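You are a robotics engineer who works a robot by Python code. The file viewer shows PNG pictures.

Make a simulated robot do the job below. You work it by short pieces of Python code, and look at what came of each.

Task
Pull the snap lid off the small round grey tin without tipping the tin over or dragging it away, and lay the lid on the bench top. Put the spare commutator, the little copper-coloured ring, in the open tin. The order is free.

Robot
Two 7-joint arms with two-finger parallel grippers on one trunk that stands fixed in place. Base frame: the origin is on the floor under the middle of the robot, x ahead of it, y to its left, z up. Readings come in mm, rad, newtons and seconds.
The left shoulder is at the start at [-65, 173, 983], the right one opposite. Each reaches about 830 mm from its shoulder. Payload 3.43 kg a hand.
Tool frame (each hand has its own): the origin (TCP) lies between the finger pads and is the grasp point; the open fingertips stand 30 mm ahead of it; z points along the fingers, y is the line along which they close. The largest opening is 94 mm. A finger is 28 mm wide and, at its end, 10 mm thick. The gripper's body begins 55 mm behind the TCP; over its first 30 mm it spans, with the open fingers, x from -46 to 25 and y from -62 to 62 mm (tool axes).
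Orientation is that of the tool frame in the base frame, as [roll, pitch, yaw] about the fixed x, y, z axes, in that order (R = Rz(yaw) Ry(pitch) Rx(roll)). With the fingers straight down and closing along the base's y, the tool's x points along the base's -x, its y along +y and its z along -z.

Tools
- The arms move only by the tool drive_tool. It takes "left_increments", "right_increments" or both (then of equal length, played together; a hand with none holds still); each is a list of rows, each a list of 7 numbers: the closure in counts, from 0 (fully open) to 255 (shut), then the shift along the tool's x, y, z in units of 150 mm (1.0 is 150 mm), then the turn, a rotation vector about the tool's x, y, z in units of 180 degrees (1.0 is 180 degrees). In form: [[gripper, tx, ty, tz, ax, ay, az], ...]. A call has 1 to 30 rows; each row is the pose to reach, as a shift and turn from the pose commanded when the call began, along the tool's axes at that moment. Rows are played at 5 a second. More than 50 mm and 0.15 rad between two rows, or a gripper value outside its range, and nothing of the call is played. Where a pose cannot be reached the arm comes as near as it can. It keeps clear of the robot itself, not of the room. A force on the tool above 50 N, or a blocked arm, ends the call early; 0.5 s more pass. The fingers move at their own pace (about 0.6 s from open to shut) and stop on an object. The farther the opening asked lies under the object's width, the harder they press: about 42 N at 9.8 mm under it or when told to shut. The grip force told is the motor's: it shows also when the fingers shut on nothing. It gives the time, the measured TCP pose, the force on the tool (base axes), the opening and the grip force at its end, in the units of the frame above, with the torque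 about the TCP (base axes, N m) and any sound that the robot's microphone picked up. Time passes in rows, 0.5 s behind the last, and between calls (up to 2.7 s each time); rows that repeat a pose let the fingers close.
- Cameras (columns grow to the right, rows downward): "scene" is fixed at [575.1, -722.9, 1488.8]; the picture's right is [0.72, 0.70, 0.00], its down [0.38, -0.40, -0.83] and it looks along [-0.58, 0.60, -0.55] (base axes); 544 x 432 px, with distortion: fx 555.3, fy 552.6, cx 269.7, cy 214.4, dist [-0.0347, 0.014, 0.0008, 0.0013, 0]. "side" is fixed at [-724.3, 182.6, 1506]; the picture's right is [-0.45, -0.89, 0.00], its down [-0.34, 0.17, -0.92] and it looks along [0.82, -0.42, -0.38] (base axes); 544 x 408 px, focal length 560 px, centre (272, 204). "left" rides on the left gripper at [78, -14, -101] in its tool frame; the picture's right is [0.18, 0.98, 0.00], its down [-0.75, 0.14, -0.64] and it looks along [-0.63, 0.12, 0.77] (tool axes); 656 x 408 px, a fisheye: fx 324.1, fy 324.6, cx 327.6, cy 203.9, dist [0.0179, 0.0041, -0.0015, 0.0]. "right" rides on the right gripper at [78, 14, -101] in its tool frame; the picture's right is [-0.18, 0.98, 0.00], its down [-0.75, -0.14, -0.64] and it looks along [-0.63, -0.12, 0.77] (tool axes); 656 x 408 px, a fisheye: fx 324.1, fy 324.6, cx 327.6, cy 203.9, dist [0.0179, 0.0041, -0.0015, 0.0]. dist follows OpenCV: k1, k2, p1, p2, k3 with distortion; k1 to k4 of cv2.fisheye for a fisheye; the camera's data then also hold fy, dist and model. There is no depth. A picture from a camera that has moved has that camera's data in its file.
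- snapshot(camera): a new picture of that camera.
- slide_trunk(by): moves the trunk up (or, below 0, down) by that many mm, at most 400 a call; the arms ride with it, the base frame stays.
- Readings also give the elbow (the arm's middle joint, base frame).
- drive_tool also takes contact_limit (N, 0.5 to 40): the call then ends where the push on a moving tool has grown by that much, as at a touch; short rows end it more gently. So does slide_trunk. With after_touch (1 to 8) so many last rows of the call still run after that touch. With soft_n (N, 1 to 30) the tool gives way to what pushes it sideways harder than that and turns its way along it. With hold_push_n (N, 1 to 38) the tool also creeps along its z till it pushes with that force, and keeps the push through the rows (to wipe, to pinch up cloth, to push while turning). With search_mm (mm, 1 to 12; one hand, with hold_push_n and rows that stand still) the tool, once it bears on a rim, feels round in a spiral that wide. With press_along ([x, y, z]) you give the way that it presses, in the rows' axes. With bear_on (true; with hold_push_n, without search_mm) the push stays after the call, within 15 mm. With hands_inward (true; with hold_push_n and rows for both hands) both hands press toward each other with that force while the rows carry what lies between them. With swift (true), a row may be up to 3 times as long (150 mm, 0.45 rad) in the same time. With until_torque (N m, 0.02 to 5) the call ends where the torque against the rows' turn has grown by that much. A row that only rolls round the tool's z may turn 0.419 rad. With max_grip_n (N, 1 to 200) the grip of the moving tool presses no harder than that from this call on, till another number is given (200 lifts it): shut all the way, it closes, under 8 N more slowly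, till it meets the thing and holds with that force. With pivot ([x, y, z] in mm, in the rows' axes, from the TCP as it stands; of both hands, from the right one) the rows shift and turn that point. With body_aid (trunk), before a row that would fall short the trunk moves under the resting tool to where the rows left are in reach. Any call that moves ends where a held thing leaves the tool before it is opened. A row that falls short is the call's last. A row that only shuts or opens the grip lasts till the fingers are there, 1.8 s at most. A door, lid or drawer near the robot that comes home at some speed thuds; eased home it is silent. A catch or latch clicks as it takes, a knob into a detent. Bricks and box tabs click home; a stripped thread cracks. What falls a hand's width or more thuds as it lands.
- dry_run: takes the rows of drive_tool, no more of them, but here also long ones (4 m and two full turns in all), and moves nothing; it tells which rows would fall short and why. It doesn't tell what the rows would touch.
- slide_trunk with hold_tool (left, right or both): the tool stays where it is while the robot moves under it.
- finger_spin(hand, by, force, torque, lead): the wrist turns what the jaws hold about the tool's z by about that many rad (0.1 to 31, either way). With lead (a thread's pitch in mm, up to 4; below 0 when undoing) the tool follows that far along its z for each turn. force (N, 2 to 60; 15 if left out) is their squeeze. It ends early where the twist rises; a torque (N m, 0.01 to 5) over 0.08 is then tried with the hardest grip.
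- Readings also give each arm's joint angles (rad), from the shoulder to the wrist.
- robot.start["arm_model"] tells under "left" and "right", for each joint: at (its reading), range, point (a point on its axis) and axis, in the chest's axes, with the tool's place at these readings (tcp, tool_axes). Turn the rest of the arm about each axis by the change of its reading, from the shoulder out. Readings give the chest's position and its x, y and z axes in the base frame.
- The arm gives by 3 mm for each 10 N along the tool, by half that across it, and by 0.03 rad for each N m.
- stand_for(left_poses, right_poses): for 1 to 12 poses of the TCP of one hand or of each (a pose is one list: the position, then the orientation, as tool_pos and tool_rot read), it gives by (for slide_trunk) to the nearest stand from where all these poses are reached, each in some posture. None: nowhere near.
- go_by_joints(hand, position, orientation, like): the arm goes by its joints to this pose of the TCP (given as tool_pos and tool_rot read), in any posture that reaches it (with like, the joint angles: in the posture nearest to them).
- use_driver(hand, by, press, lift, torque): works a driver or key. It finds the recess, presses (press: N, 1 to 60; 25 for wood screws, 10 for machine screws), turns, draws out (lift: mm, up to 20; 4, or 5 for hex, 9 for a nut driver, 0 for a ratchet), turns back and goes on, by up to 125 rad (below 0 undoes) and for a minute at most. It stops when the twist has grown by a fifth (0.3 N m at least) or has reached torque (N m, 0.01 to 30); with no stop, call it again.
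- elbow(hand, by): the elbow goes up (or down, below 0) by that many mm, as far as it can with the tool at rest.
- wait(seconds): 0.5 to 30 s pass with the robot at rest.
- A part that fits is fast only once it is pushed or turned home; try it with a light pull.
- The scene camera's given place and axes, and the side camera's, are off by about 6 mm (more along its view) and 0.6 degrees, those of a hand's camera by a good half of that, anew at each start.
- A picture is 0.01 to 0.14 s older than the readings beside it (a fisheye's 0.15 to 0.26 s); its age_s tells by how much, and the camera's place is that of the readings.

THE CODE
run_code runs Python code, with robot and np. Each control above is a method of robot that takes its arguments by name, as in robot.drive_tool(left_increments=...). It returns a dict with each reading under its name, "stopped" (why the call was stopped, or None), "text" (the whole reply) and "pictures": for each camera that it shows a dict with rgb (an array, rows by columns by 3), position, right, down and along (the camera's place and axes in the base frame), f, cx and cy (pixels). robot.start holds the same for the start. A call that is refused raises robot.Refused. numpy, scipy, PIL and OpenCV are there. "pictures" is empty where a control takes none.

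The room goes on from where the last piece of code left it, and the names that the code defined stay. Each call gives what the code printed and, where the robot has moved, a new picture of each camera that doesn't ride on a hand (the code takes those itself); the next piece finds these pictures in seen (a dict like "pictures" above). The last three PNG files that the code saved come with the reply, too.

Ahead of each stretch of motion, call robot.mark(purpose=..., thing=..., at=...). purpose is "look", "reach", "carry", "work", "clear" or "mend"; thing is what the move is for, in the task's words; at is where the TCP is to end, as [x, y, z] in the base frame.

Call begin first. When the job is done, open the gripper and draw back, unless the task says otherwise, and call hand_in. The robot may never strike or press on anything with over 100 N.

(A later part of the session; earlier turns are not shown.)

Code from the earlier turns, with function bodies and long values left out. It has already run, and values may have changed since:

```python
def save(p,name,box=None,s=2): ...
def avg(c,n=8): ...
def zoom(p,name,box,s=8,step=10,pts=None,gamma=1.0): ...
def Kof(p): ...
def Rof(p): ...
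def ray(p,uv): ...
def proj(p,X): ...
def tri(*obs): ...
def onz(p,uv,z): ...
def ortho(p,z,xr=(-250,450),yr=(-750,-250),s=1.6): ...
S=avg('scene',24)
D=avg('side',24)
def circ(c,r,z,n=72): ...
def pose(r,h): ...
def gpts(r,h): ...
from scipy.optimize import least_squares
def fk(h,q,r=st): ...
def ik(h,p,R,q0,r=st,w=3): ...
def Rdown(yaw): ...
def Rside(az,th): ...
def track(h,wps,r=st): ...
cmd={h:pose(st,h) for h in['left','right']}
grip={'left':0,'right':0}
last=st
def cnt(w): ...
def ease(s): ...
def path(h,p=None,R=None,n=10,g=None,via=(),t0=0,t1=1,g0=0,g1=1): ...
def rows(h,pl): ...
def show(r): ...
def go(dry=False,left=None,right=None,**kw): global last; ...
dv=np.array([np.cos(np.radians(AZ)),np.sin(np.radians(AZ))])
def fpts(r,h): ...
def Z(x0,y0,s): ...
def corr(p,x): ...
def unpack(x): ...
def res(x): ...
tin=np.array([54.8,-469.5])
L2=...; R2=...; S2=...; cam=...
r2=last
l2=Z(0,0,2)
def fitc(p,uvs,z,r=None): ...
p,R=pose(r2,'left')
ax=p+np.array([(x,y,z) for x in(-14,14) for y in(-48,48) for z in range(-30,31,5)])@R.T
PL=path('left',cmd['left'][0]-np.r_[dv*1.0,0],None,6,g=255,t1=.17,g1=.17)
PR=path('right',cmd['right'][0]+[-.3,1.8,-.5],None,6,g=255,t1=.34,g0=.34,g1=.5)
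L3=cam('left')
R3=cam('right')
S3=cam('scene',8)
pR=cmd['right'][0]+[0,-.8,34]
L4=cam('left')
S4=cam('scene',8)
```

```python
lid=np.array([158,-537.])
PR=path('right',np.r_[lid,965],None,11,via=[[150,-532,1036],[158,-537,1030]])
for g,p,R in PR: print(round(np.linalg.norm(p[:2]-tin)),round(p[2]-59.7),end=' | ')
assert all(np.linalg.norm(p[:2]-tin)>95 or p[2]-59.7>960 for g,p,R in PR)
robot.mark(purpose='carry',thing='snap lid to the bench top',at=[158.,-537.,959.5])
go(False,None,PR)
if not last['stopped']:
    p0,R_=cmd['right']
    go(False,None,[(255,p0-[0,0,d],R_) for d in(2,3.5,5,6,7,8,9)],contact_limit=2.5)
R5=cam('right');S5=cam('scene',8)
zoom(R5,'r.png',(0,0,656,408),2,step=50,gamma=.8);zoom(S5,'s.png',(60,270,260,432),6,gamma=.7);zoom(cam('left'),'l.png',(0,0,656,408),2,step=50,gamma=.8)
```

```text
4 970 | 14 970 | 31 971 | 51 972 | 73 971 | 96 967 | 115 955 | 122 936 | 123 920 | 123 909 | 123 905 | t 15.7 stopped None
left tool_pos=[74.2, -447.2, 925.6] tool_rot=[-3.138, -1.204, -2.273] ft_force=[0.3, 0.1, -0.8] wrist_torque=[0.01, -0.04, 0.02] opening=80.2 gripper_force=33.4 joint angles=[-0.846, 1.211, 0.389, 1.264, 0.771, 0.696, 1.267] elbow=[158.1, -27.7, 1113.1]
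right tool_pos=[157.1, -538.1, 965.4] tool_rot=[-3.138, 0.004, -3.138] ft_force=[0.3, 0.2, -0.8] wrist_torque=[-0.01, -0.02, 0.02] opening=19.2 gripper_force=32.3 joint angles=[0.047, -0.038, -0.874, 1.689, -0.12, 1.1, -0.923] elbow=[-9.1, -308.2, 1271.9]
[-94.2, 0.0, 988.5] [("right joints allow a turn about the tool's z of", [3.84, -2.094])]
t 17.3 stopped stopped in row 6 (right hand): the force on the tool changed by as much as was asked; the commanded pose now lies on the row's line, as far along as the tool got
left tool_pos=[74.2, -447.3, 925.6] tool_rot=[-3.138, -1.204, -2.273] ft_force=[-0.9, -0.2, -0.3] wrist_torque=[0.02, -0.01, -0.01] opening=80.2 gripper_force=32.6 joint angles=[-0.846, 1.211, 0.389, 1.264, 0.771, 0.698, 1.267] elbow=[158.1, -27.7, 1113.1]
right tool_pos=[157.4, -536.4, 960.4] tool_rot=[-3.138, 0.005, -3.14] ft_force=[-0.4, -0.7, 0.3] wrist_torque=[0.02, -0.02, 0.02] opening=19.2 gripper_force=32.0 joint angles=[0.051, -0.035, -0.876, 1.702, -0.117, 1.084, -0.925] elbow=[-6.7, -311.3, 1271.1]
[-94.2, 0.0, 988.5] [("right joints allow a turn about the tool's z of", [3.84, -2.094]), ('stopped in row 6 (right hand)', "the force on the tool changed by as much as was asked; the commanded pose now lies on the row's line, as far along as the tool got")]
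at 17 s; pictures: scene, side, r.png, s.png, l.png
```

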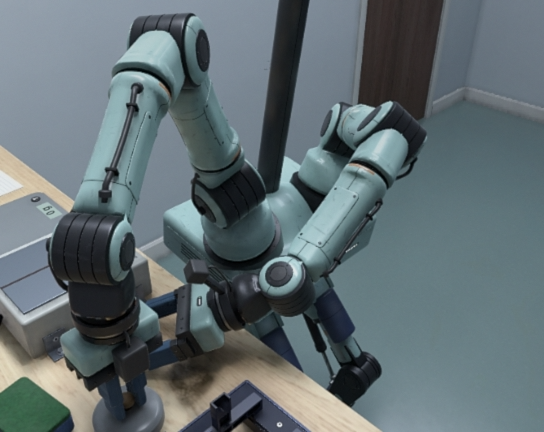

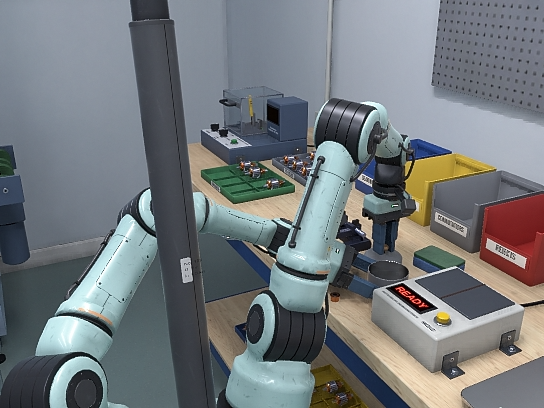

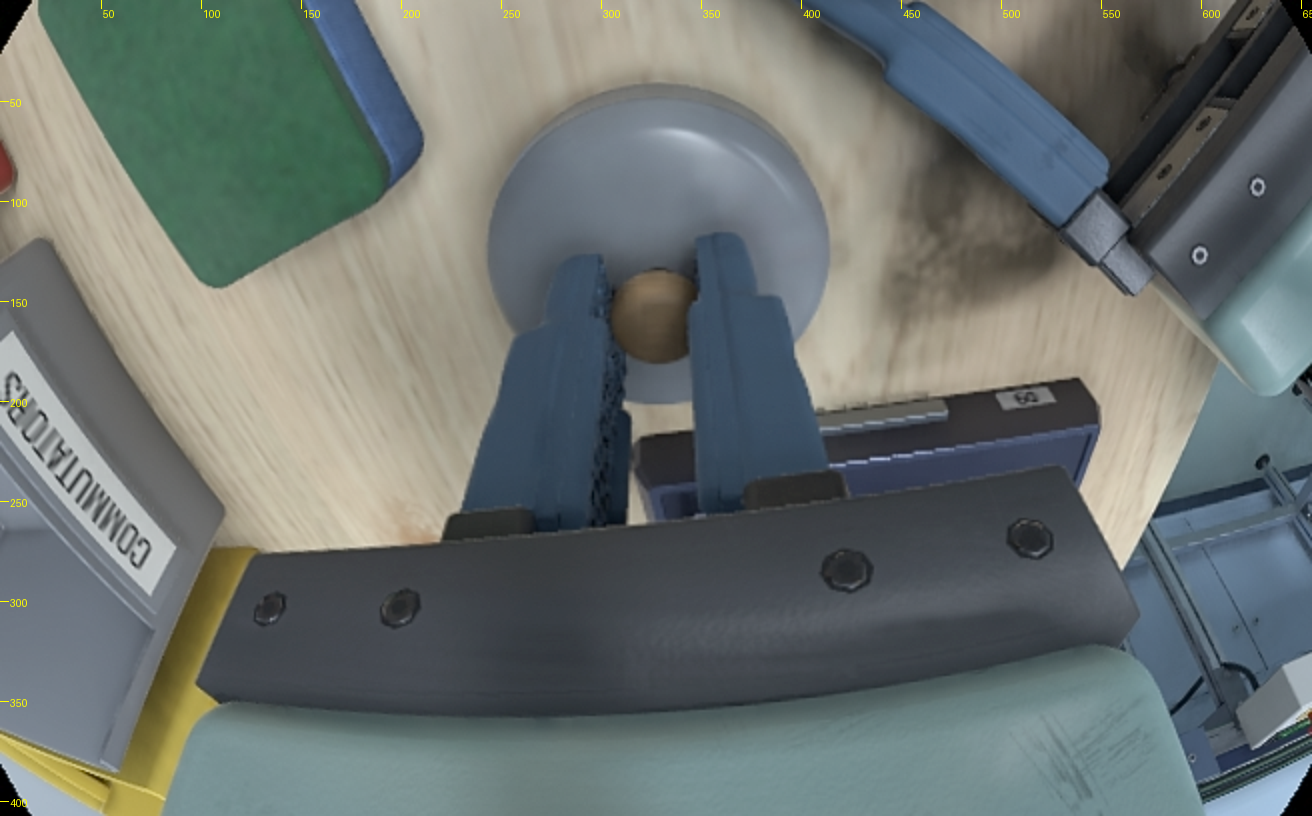

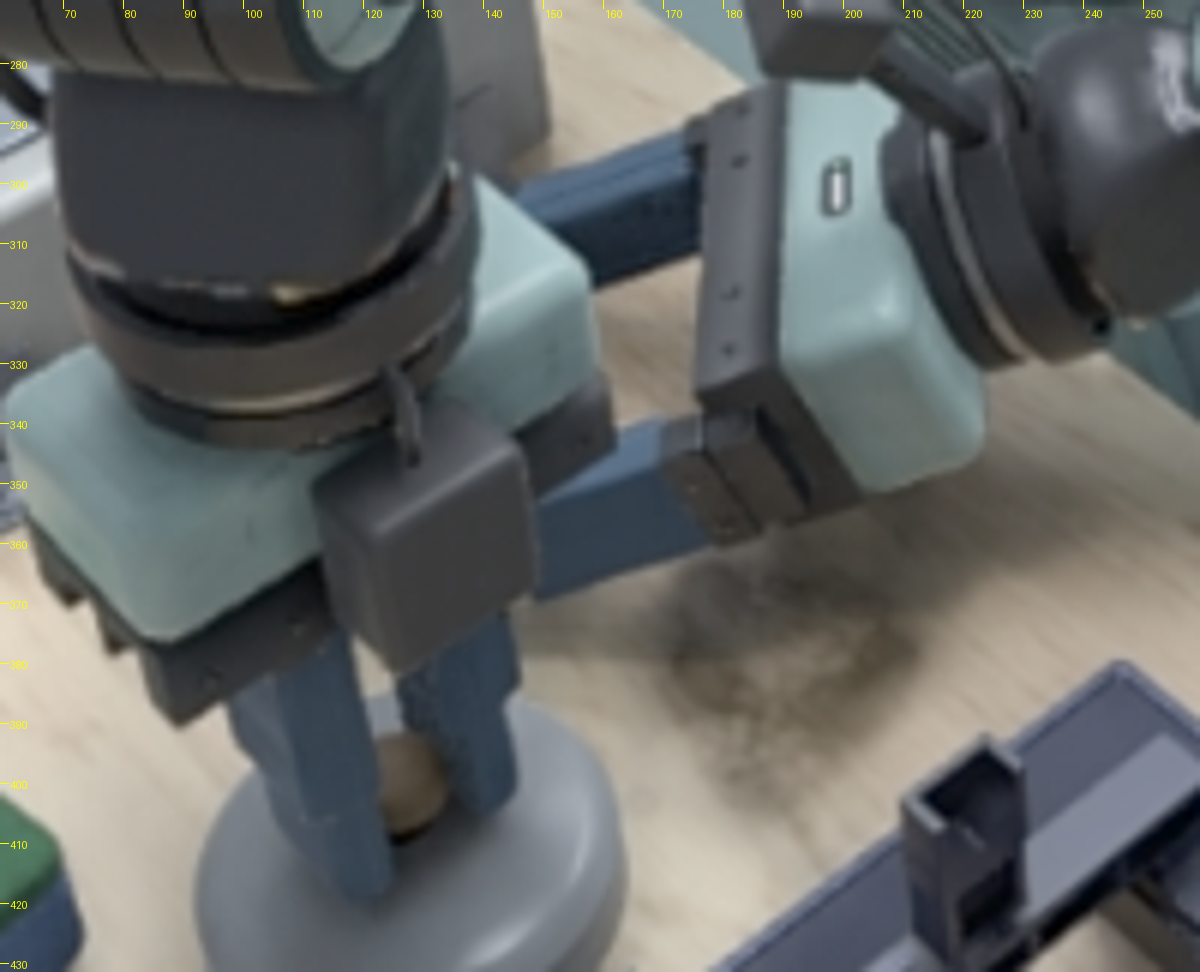

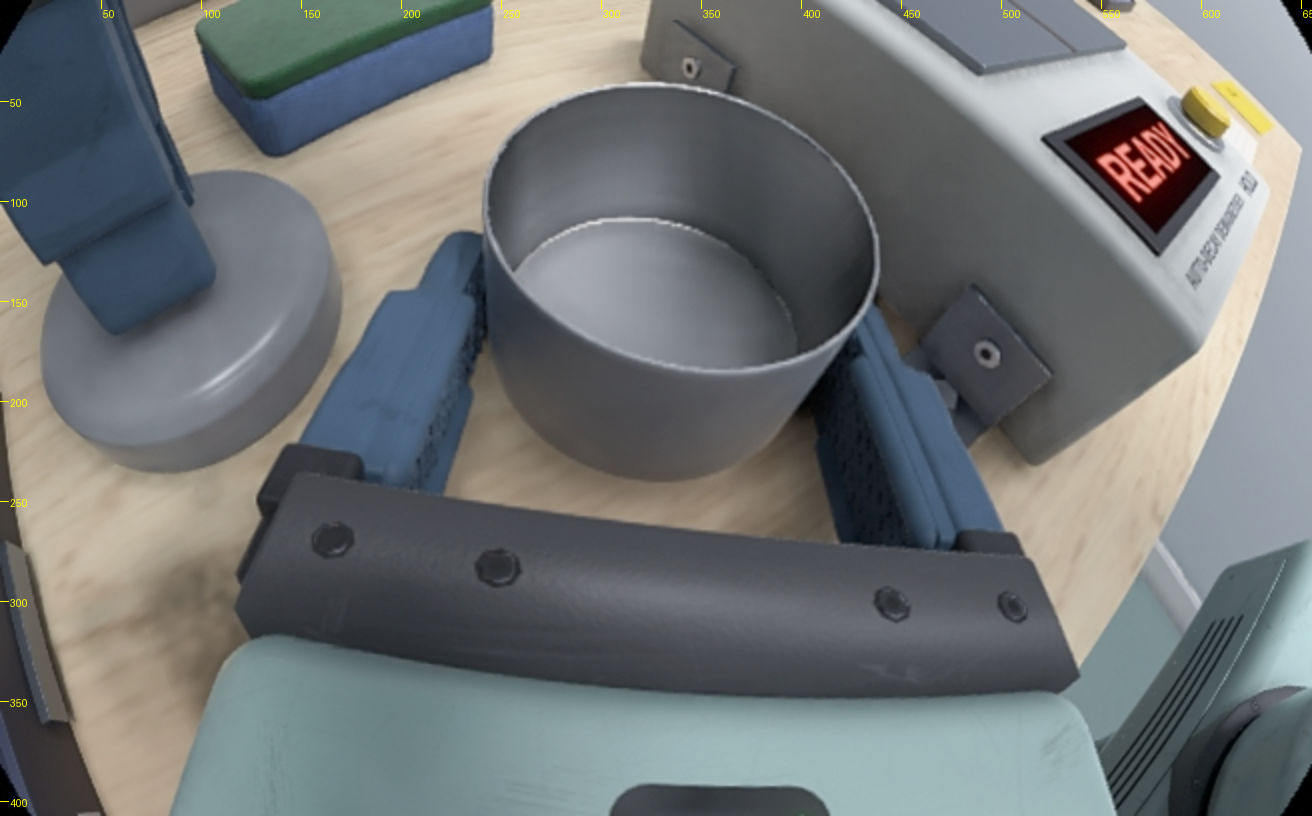

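```python
ring=np.array([76.2,-358.6])
robot.mark(purpose='clear',thing='let go of the snap lid and the tin',at=[float(v) for v in cmd['right'][0]])
go(False,[(0,*cmd['left'])],[(cnt(40),*cmd['right'])])
assert last['left_opening']>90 and last['right_opening']>34
pl=cmd['left'][0];pr=cmd['right'][0]
PL=path('left',np.r_[tin+280*dv,1045],None,15,via=[pl+np.r_[130*dv,55]],t1=.8)
PR=path('right',np.r_[ring,970],Rdown(0),15,via=[pr+[0,0,85],np.r_[ring+[4,-4],1045]])
for g,p,R in PR: print(round(np.linalg.norm(p[:2]-tin)),round(np.linalg.norm(p[:2]-lid)),round(p[2]-30),end=' | ')
r=go(True,PL,PR)
if 'every row' in r['text']:
    robot.mark(purpose='reach',thing='spare commutator (the left hand draws back)',at=[76.2,-358.6,970.])
    go(False,PL,PR)
    R6=cam('right');S6=cam('scene',8);r6=last
    W=np.vstack([circ(ring,8.5,912,24),circ(tin,40.5,951)])
    zoom(R6,'r.png',(0,0,656,408),2,step=50,gamma=.8,pts=proj(R6,W));zoom(R6,'r2.png',(280,80,390,180),9,gamma=.8,pts=proj(R6,W));zoom(S6,'s.png',(60,250,260,432),6,gamma=.7,pts=proj(S6,W))
```

```text
t 17.9 stopped None
left tool_pos=[74.3, -447.3, 925.7] tool_rot=[-3.138, -1.204, -2.273] ft_force=[-0.5, 0.5, -0.9] wrist_torque=[-0.01, -0.01, 0.02] opening=93.9 gripper_force=0.1 joint angles=[-0.846, 1.21, 0.387, 1.264, 0.771, 0.698, 1.269] elbow=[158.1, -27.7, 1113.1]
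right tool_pos=[157.4, -536.4, 960.3] tool_rot=[-3.138, 0.005, -3.14] ft_force=[-0.7, 0.6, 0.3] wrist_torque=[0.01, -0.01, -0.03] opening=39.8 gripper_force=0.2 joint angles=[0.051, -0.035, -0.876, 1.703, -0.117, 1.084, -0.925] elbow=[-6.7, -311.3, 1271.1]
[-94.2, 0.0, 988.5] [('left_mean force', [-0.15, 0.04, -0.09]), ('right_mean force', [-0.16, -0.45, -0.1]), ("left joints allow a turn about the tool's z of", [5.411, -1.92]), ("right joints allow a turn about the tool's z of", [3.84, -2.094])]
122 1 934 | 121 2 943 | 117 7 956 | 108 19 970 | 95 36 981 | 81 58 990 | 70 82 994 | 66 108 995 | 72 132 992 | 83 155 986 | 96 174 976 | 106 187 964 | 111 194 952 | 113 196 943 | 113 196 940 | every row is in reach
t 21.3 stopped None
left tool_pos=[236.9, -255.4, 1045.9] tool_rot=[-3.138, -1.204, -2.273] ft_force=[-0.2, 0.2, -0.2] wrist_torque=[-0.03, -0.02, 0.0] opening=93.9 gripper_force=0.1 joint angles=[-0.504, 0.766, 0.321, 1.361, 0.672, 1.192, 1.351] elbow=[181.5, 124.4, 1187.4]
right tool_pos=[76.8, -359.3, 971.3] tool_rot=[3.141, -0.003, -3.14] ft_force=[1.0, 0.3, 0.2] wrist_torque=[-0.02, 0.0, 0.01] opening=39.8 gripper_force=0.1 joint angles=[0.15, -0.646, -0.314, 2.361, -0.478, 1.141, -0.318] elbow=[-187.6, -254.1, 1269.4]
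[-94.2, 0.0, 988.5] [("left joints allow a turn about the tool's z of", [5.411, -1.745]), ("right joints allow a turn about the tool's z of", [4.887, -3.491])]
at 21 s; pictures: scene, side, r.png, r2.png, s.png
```

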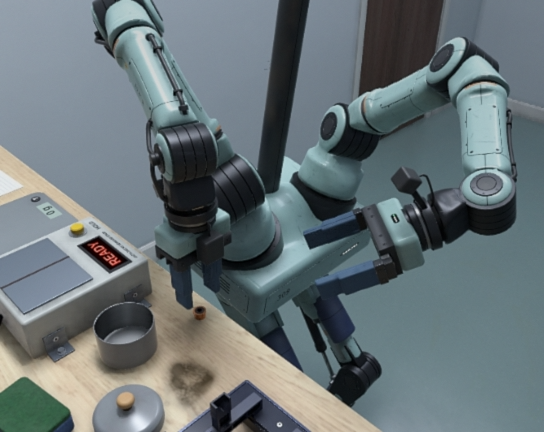

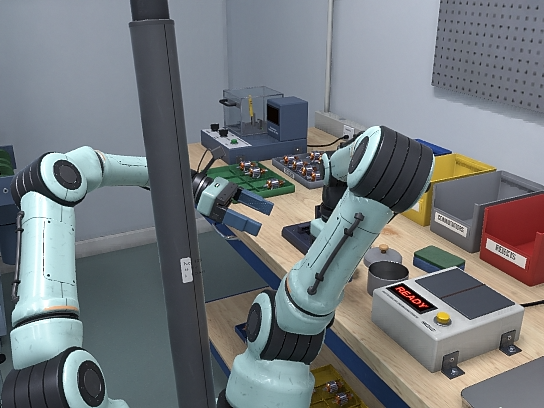

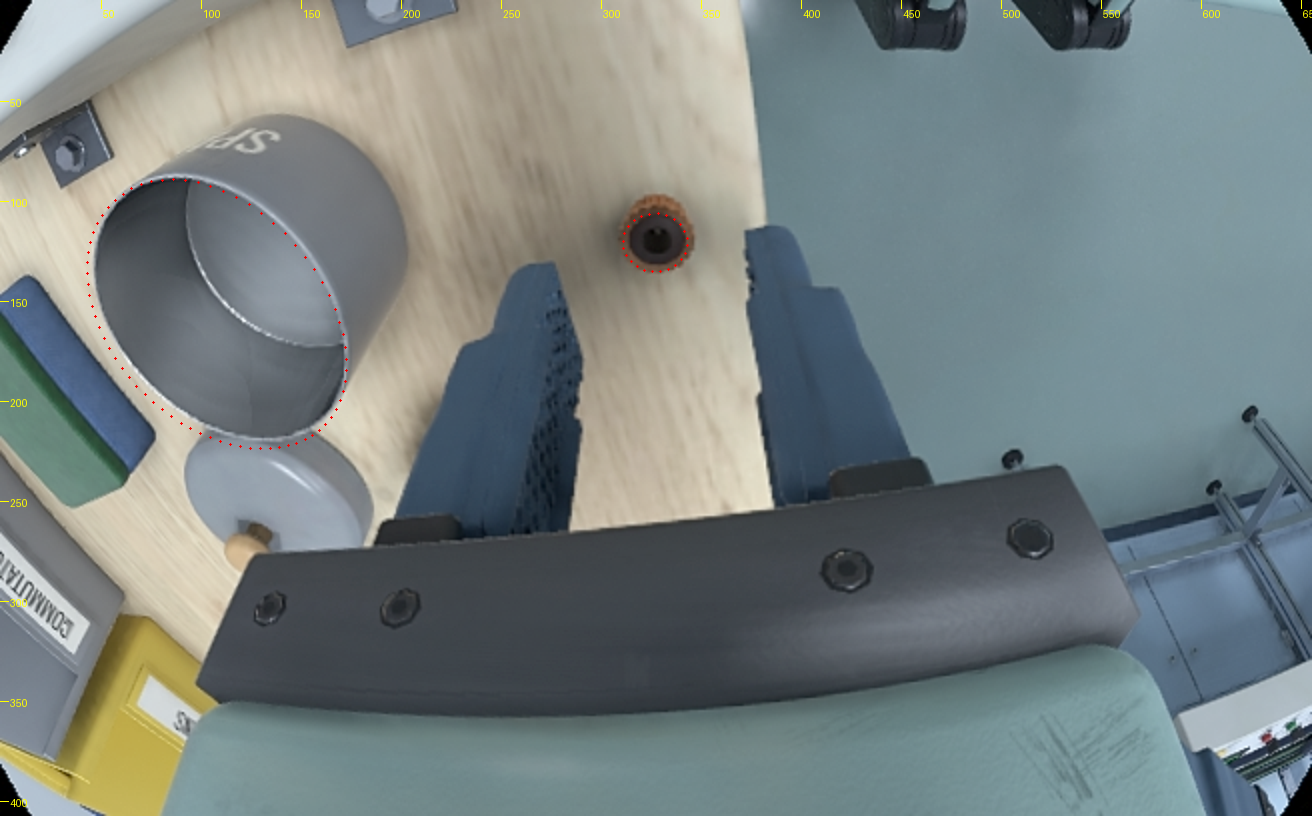

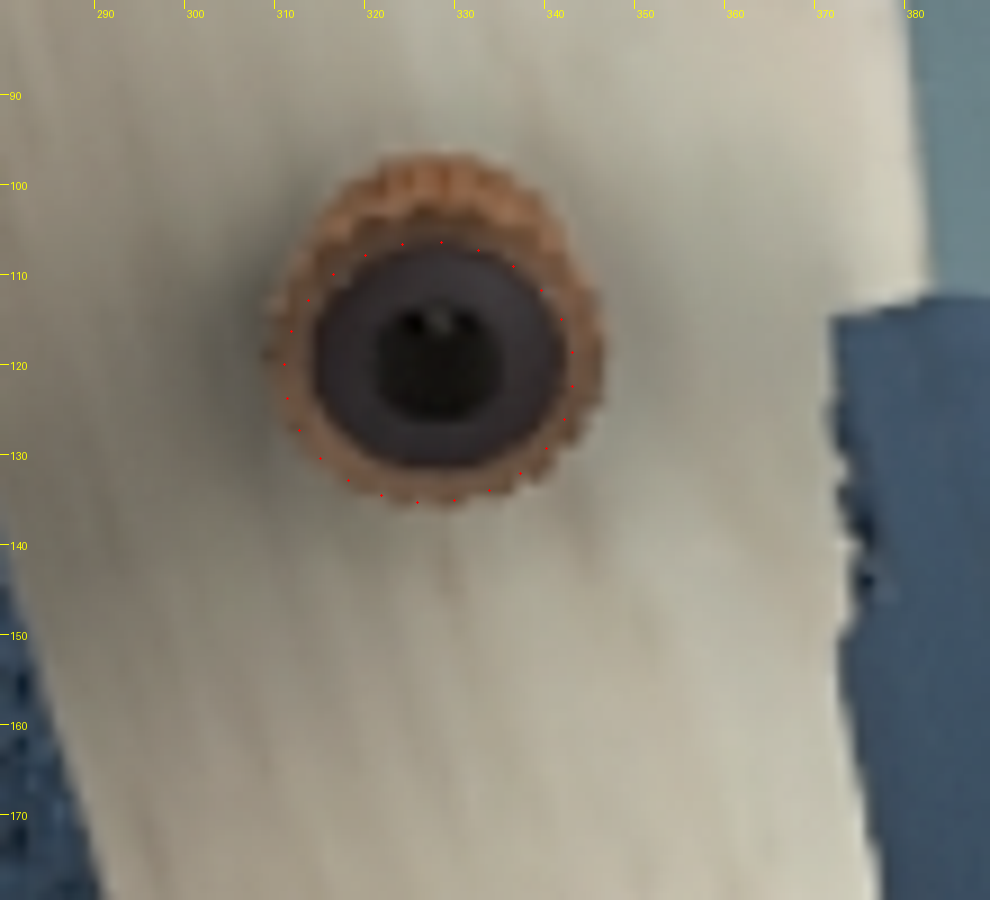

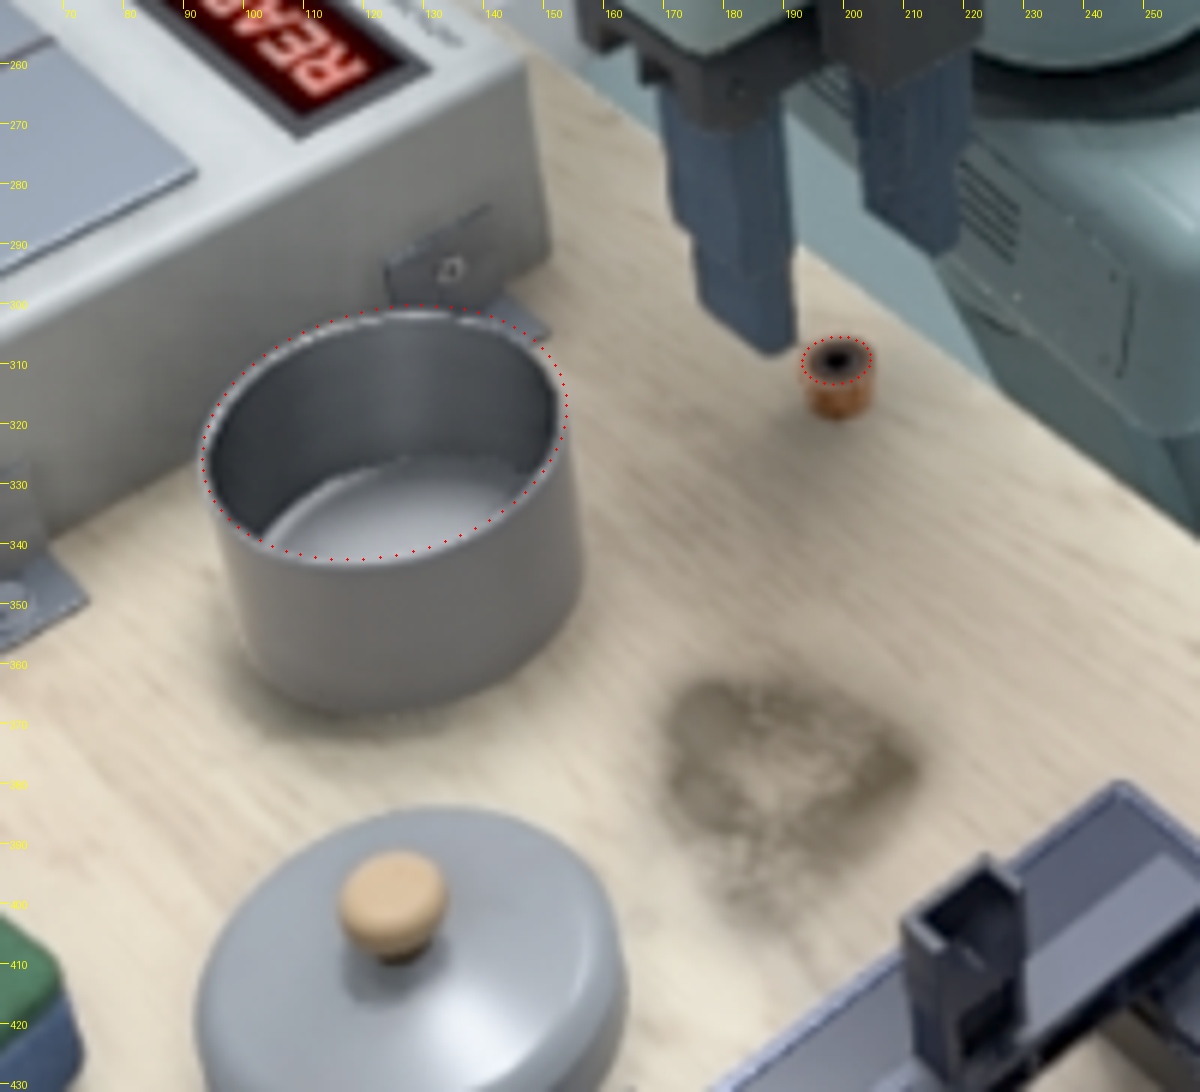

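```python
print(onz(R6,(328.2,119.2),912))
pR=cmd['right'][0]+[-1,.8,-37.7]
PR=path('right',pR,None,6,g=cnt(32));PR+=[(255,*PR[-1][1:])]*2
r=go(True,None,PR)
if 'every row' in r['text']:
    robot.mark(purpose='reach',thing='spare commutator',at=[75.6,-358.3,933.])
    go(False,None,PR,max_grip_n=15)
    R7=cam('right');S7=cam('scene',8);r7=last
    zoom(R7,'r.png',(200,50,460,270),4,step=50,gamma=.7);zoom(S7,'s.png',(140,250,260,360),8,gamma=.7)
```

```text
[  75.2 -357.9  912. ]
every row is in reach
t 24.6 stopped None
left tool_pos=[236.9, -255.4, 1045.9] tool_rot=[-3.138, -1.204, -2.273] ft_force=[0.0, -0.7, -0.6] wrist_torque=[0.03, 0.01, 0.0] opening=93.9 gripper_force=0.1 joint angles=[-0.504, 0.766, 0.321, 1.361, 0.672, 1.192, 1.351] elbow=[181.5, 124.4, 1187.4]
right tool_pos=[74.8, -357.4, 933.2] tool_rot=[3.14, -0.004, -3.14] ft_force=[0.5, 0.4, -0.8] wrist_torque=[0.01, -0.02, -0.02] opening=16.9 gripper_force=12.4 joint angles=[0.159, -0.59, -0.379, 2.447, -0.52, 0.991, -0.307] elbow=[-171.8, -259.1, 1276.7]
[-94.2, 0.0, 988.5] [('left_mean force', [-0.13, 0.05, 0.48]), ('right_mean force', [-0.56, -0.19, -0.2]), ("right joints allow a turn about the tool's z of", [4.887, -3.491])]
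at 25 s; pictures: scene, side, r.png, s.png
```

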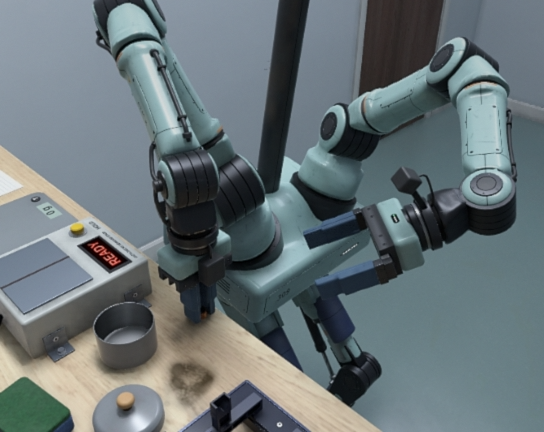

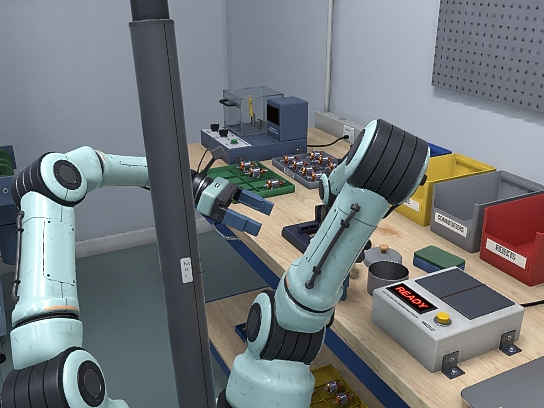

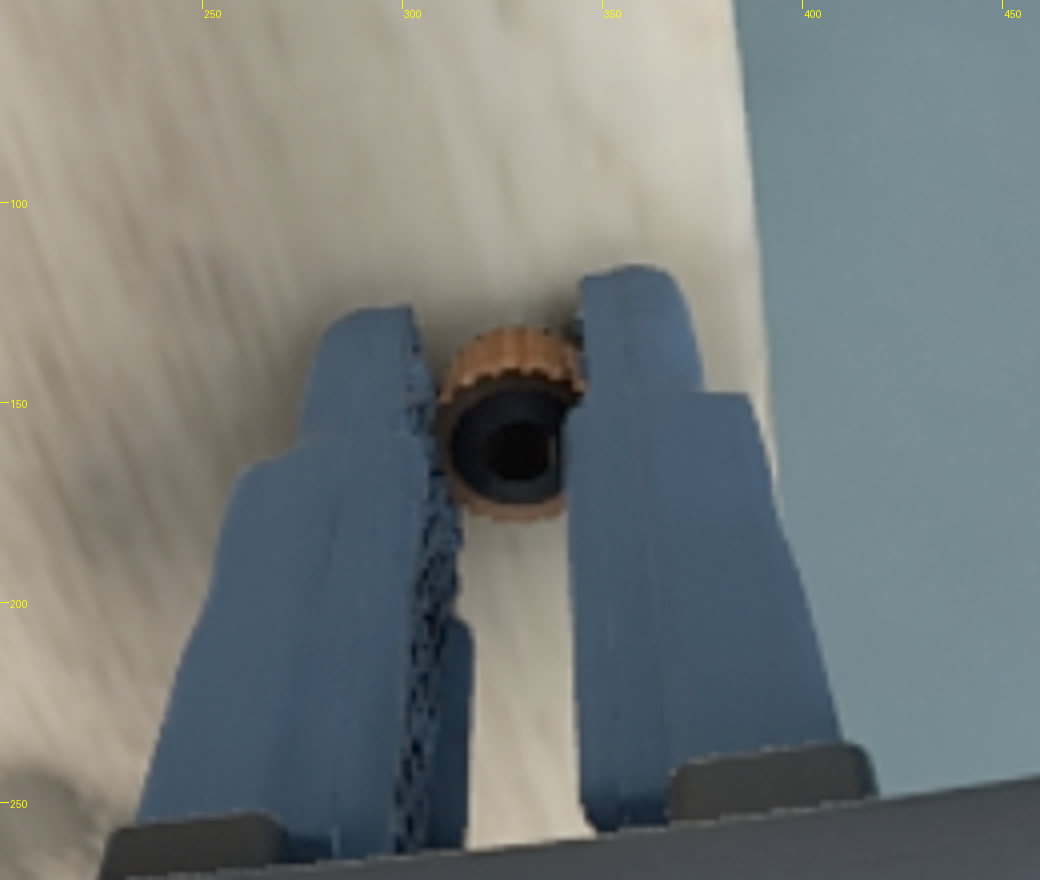

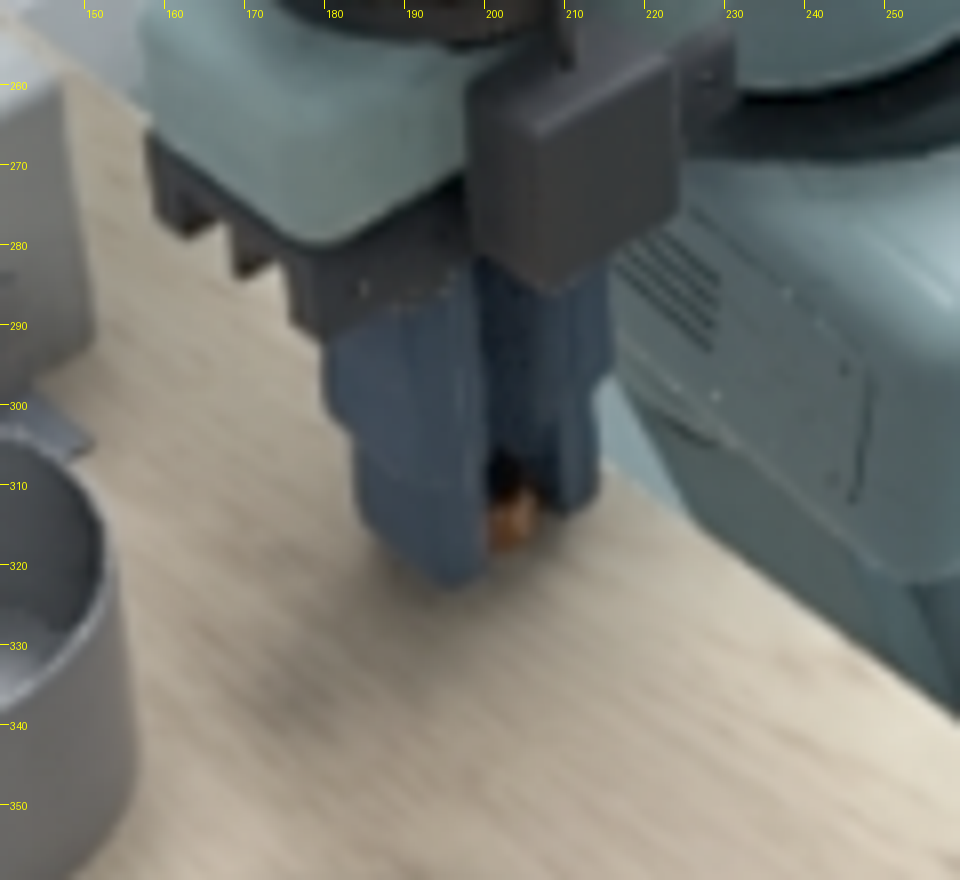

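```python
pr=cmd['right'][0]
PR=path('right',np.r_[tin,941],None,15,via=[pr+[0,0,85],np.r_[tin+[2,10],1035],np.r_[tin,1025],np.r_[tin,1000]])
for g,p,R in PR: print(round(np.linalg.norm(p[:2]-tin)),round(p[2]-33),end=' | ')
assert all(not(7<np.linalg.norm(p[:2]-tin)<80) or p[2]-33>958 for g,p,R in PR)
robot.mark(purpose='carry',thing='spare commutator into the open tin',at=[54.8,-469.5,935.])
go(False,None,PR)
if not last['stopped'] and last['right_opening']>14:
    p0,R_=cmd['right']
    go(False,None,[(255,p0-[0,0,d],R_) for d in(2,3.5,5,6,7,8,9)],contact_limit=2.5)
R8=cam('right');S8=cam('scene',8)
zoom(R8,'r.png',(170,0,490,280),4,step=50,gamma=.6);zoom(S8,'s.png',(60,250,260,432),6,gamma=.7)
```

```text
113 902 | 113 910 | 110 922 | 104 937 | 93 953 | 78 967 | 59 978 | 38 984 | 16 982 | 4 966 | 1 947 | 0 931 | 0 919 | 0 911 | 0 908 | t 28.0 stopped None
left tool_pos=[236.9, -255.4, 1045.9] tool_rot=[-3.138, -1.204, -2.273] ft_force=[-0.3, -0.6, -0.1] wrist_torque=[0.02, -0.03, -0.03] opening=93.9 gripper_force=0.1 joint angles=[-0.504, 0.766, 0.321, 1.361, 0.672, 1.19, 1.349] elbow=[181.5, 124.4, 1187.4]
right tool_pos=[56.5, -469.2, 940.1] tool_rot=[3.14, -0.004, -3.14] ft_force=[-0.8, -0.4, 0.2] wrist_torque=[0.0, -0.01, 0.0] opening=16.9 gripper_force=12.5 joint angles=[0.052, -0.48, -0.771, 2.145, -0.525, 1.03, -0.653] elbow=[-150.1, -293.2, 1274.1]
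[-94.1, 0.0, 988.8] [("right joints allow a turn about the tool's z of", [4.189, -2.967])]
t 29.5 stopped stopped in row 5 (right hand): the force on the tool changed by as much as was asked; the commanded pose now lies on the row's line, as far along as the tool got
left tool_pos=[236.9, -255.3, 1045.9] tool_rot=[-3.138, -1.204, -2.273] ft_force=[0.3, 0.0, 0.5] wrist_torque=[0.05, 0.0, 0.01] opening=93.9 gripper_force=0.0 joint angles=[-0.504, 0.768, 0.321, 1.361, 0.672, 1.19, 1.349] elbow=[181.5, 124.4, 1187.4]
right tool_pos=[55.3, -469.9, 936.2] tool_rot=[3.14, -0.004, -3.14] ft_force=[1.0, 0.4, 0.0] wrist_torque=[-0.02, 0.0, 0.01] opening=16.9 gripper_force=12.7 joint angles=[0.051, -0.475, -0.78, 2.152, -0.525, 1.016, -0.654] elbow=[-144.1, -293.6, 1275.1]
[-94.1, 0.0, 988.8] [("right joints allow a turn about the tool's z of", [4.189, -2.967]), ('stopped in row 5 (right hand)', "the force on the tool changed by as much as was asked; the commanded pose now lies on the row's line, as far along as the tool got")]
at 29 s; pictures: scene, side, r.png, s.png
```

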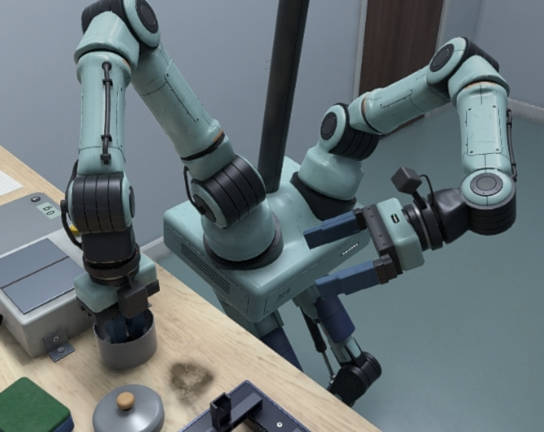

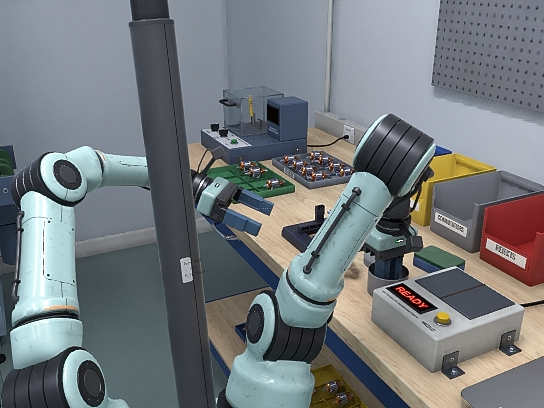

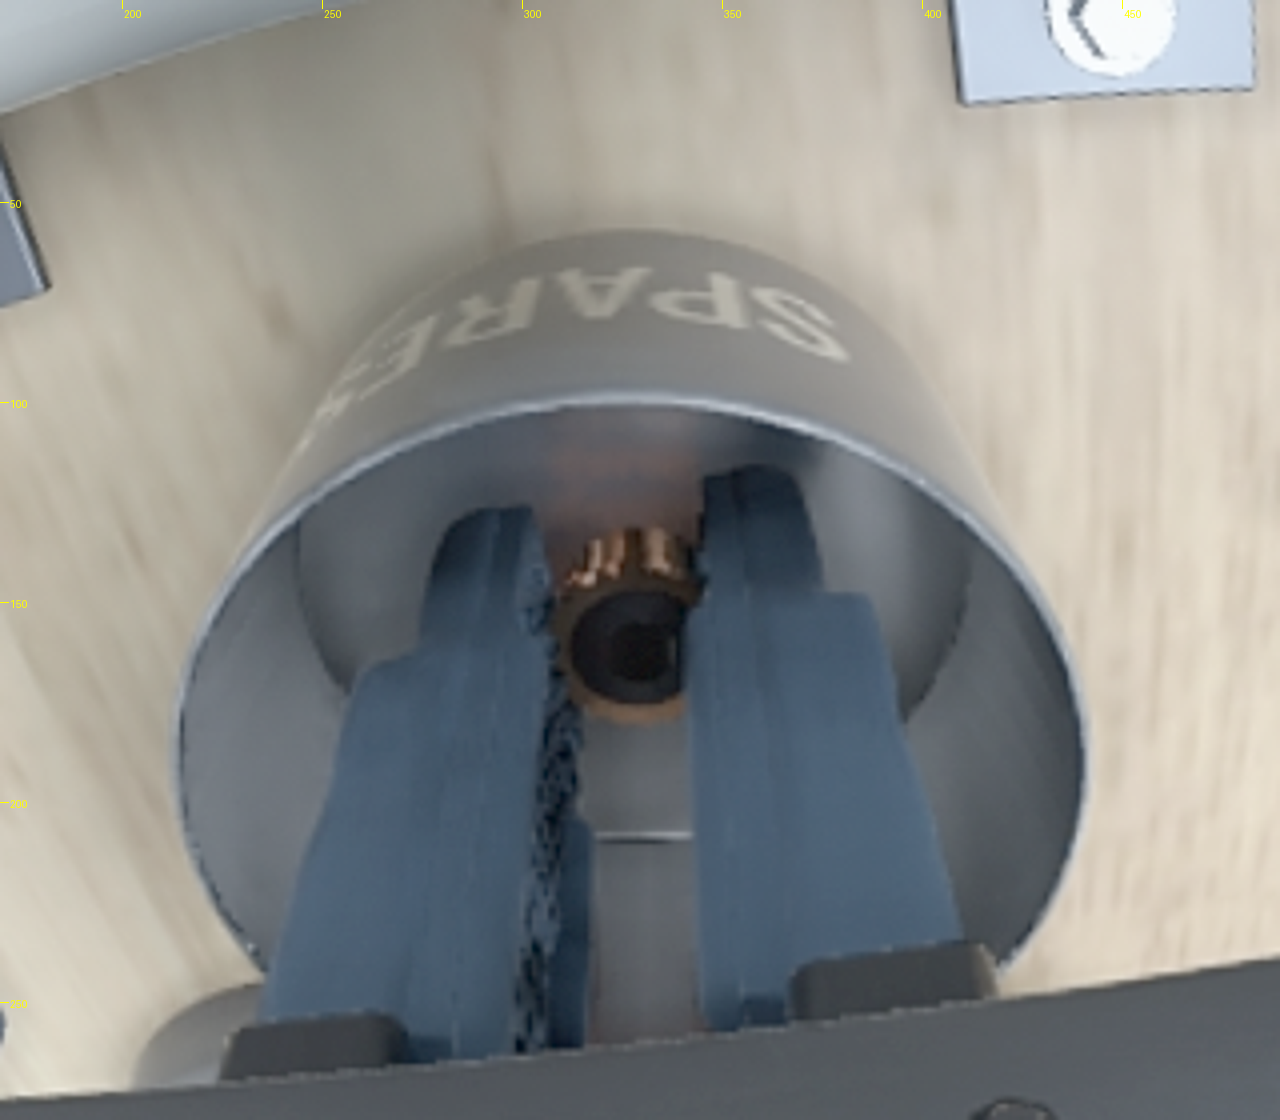

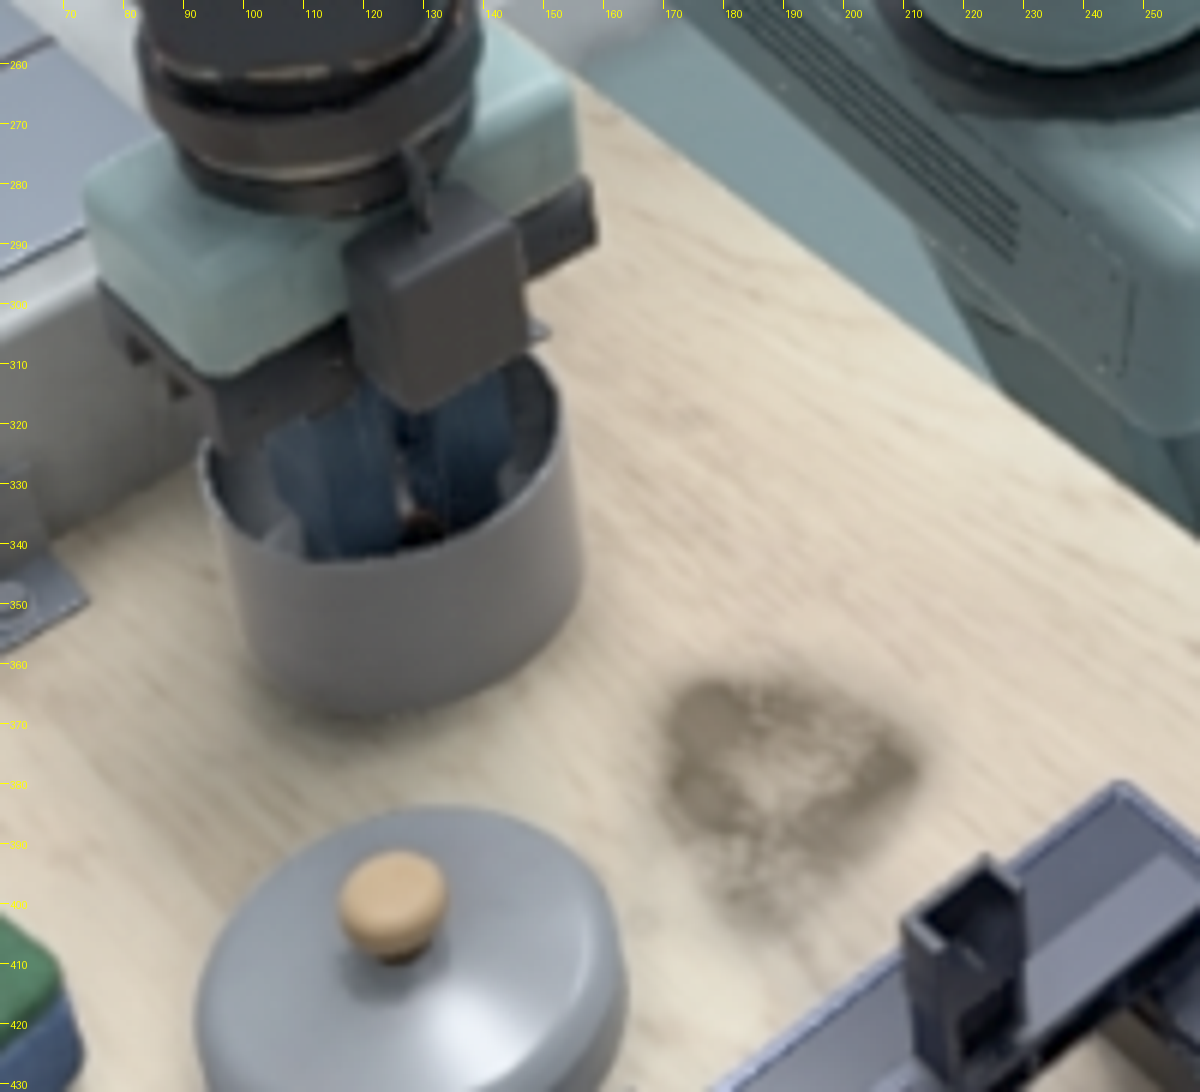

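```python
pR=cmd['right'][0]+[0,0,150]
robot.mark(purpose='clear',thing='let go of the spare commutator and draw back from the tin',at=[float(v) for v in pR])
grip['right']=cnt(27)
PR=[(cnt(27),*cmd['right'])]*2+path('right',pR,None,10,g=0,g0=.6,g1=1)
go(False,None,PR)
R9=cam('right');S9=cam('scene',8);D9=avg('side',8)
zoom(R9,'r.png',(0,0,656,408),2,step=50,gamma=.8)
save(np.hstack([S['rgb'][190:,:320],S9['rgb'][190:,:320]]),'s.png',None,2.4)
save(np.hstack([D['rgb'][130:,280:],D9['rgb'][130:,280:]]),'d.png',None,2.6)
```

```text
t 32.4 stopped None
left tool_pos=[236.9, -255.4, 1045.9] tool_rot=[-3.138, -1.204, -2.273] ft_force=[0.3, 0.0, -0.7] wrist_torque=[0.0, 0.01, -0.01] opening=93.9 gripper_force=0.0 joint angles=[-0.504, 0.768, 0.321, 1.361, 0.672, 1.19, 1.349] elbow=[181.5, 124.4, 1187.4]
right tool_pos=[56.1, -471.6, 1087.9] tool_rot=[3.137, -0.007, -3.139] ft_force=[0.5, 0.5, 0.9] wrist_torque=[0.03, -0.04, 0.01] opening=94.0 gripper_force=0.0 joint angles=[0.115, -0.56, -0.497, 1.773, -0.452, 1.534, -0.677] elbow=[-169.0, -274.1, 1275.4]
[-94.1, 0.0, 988.8] [("right joints allow a turn about the tool's z of", [4.712, -2.793])]
at 32 s; pictures: scene, side, r.png, s.png, d.png
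```

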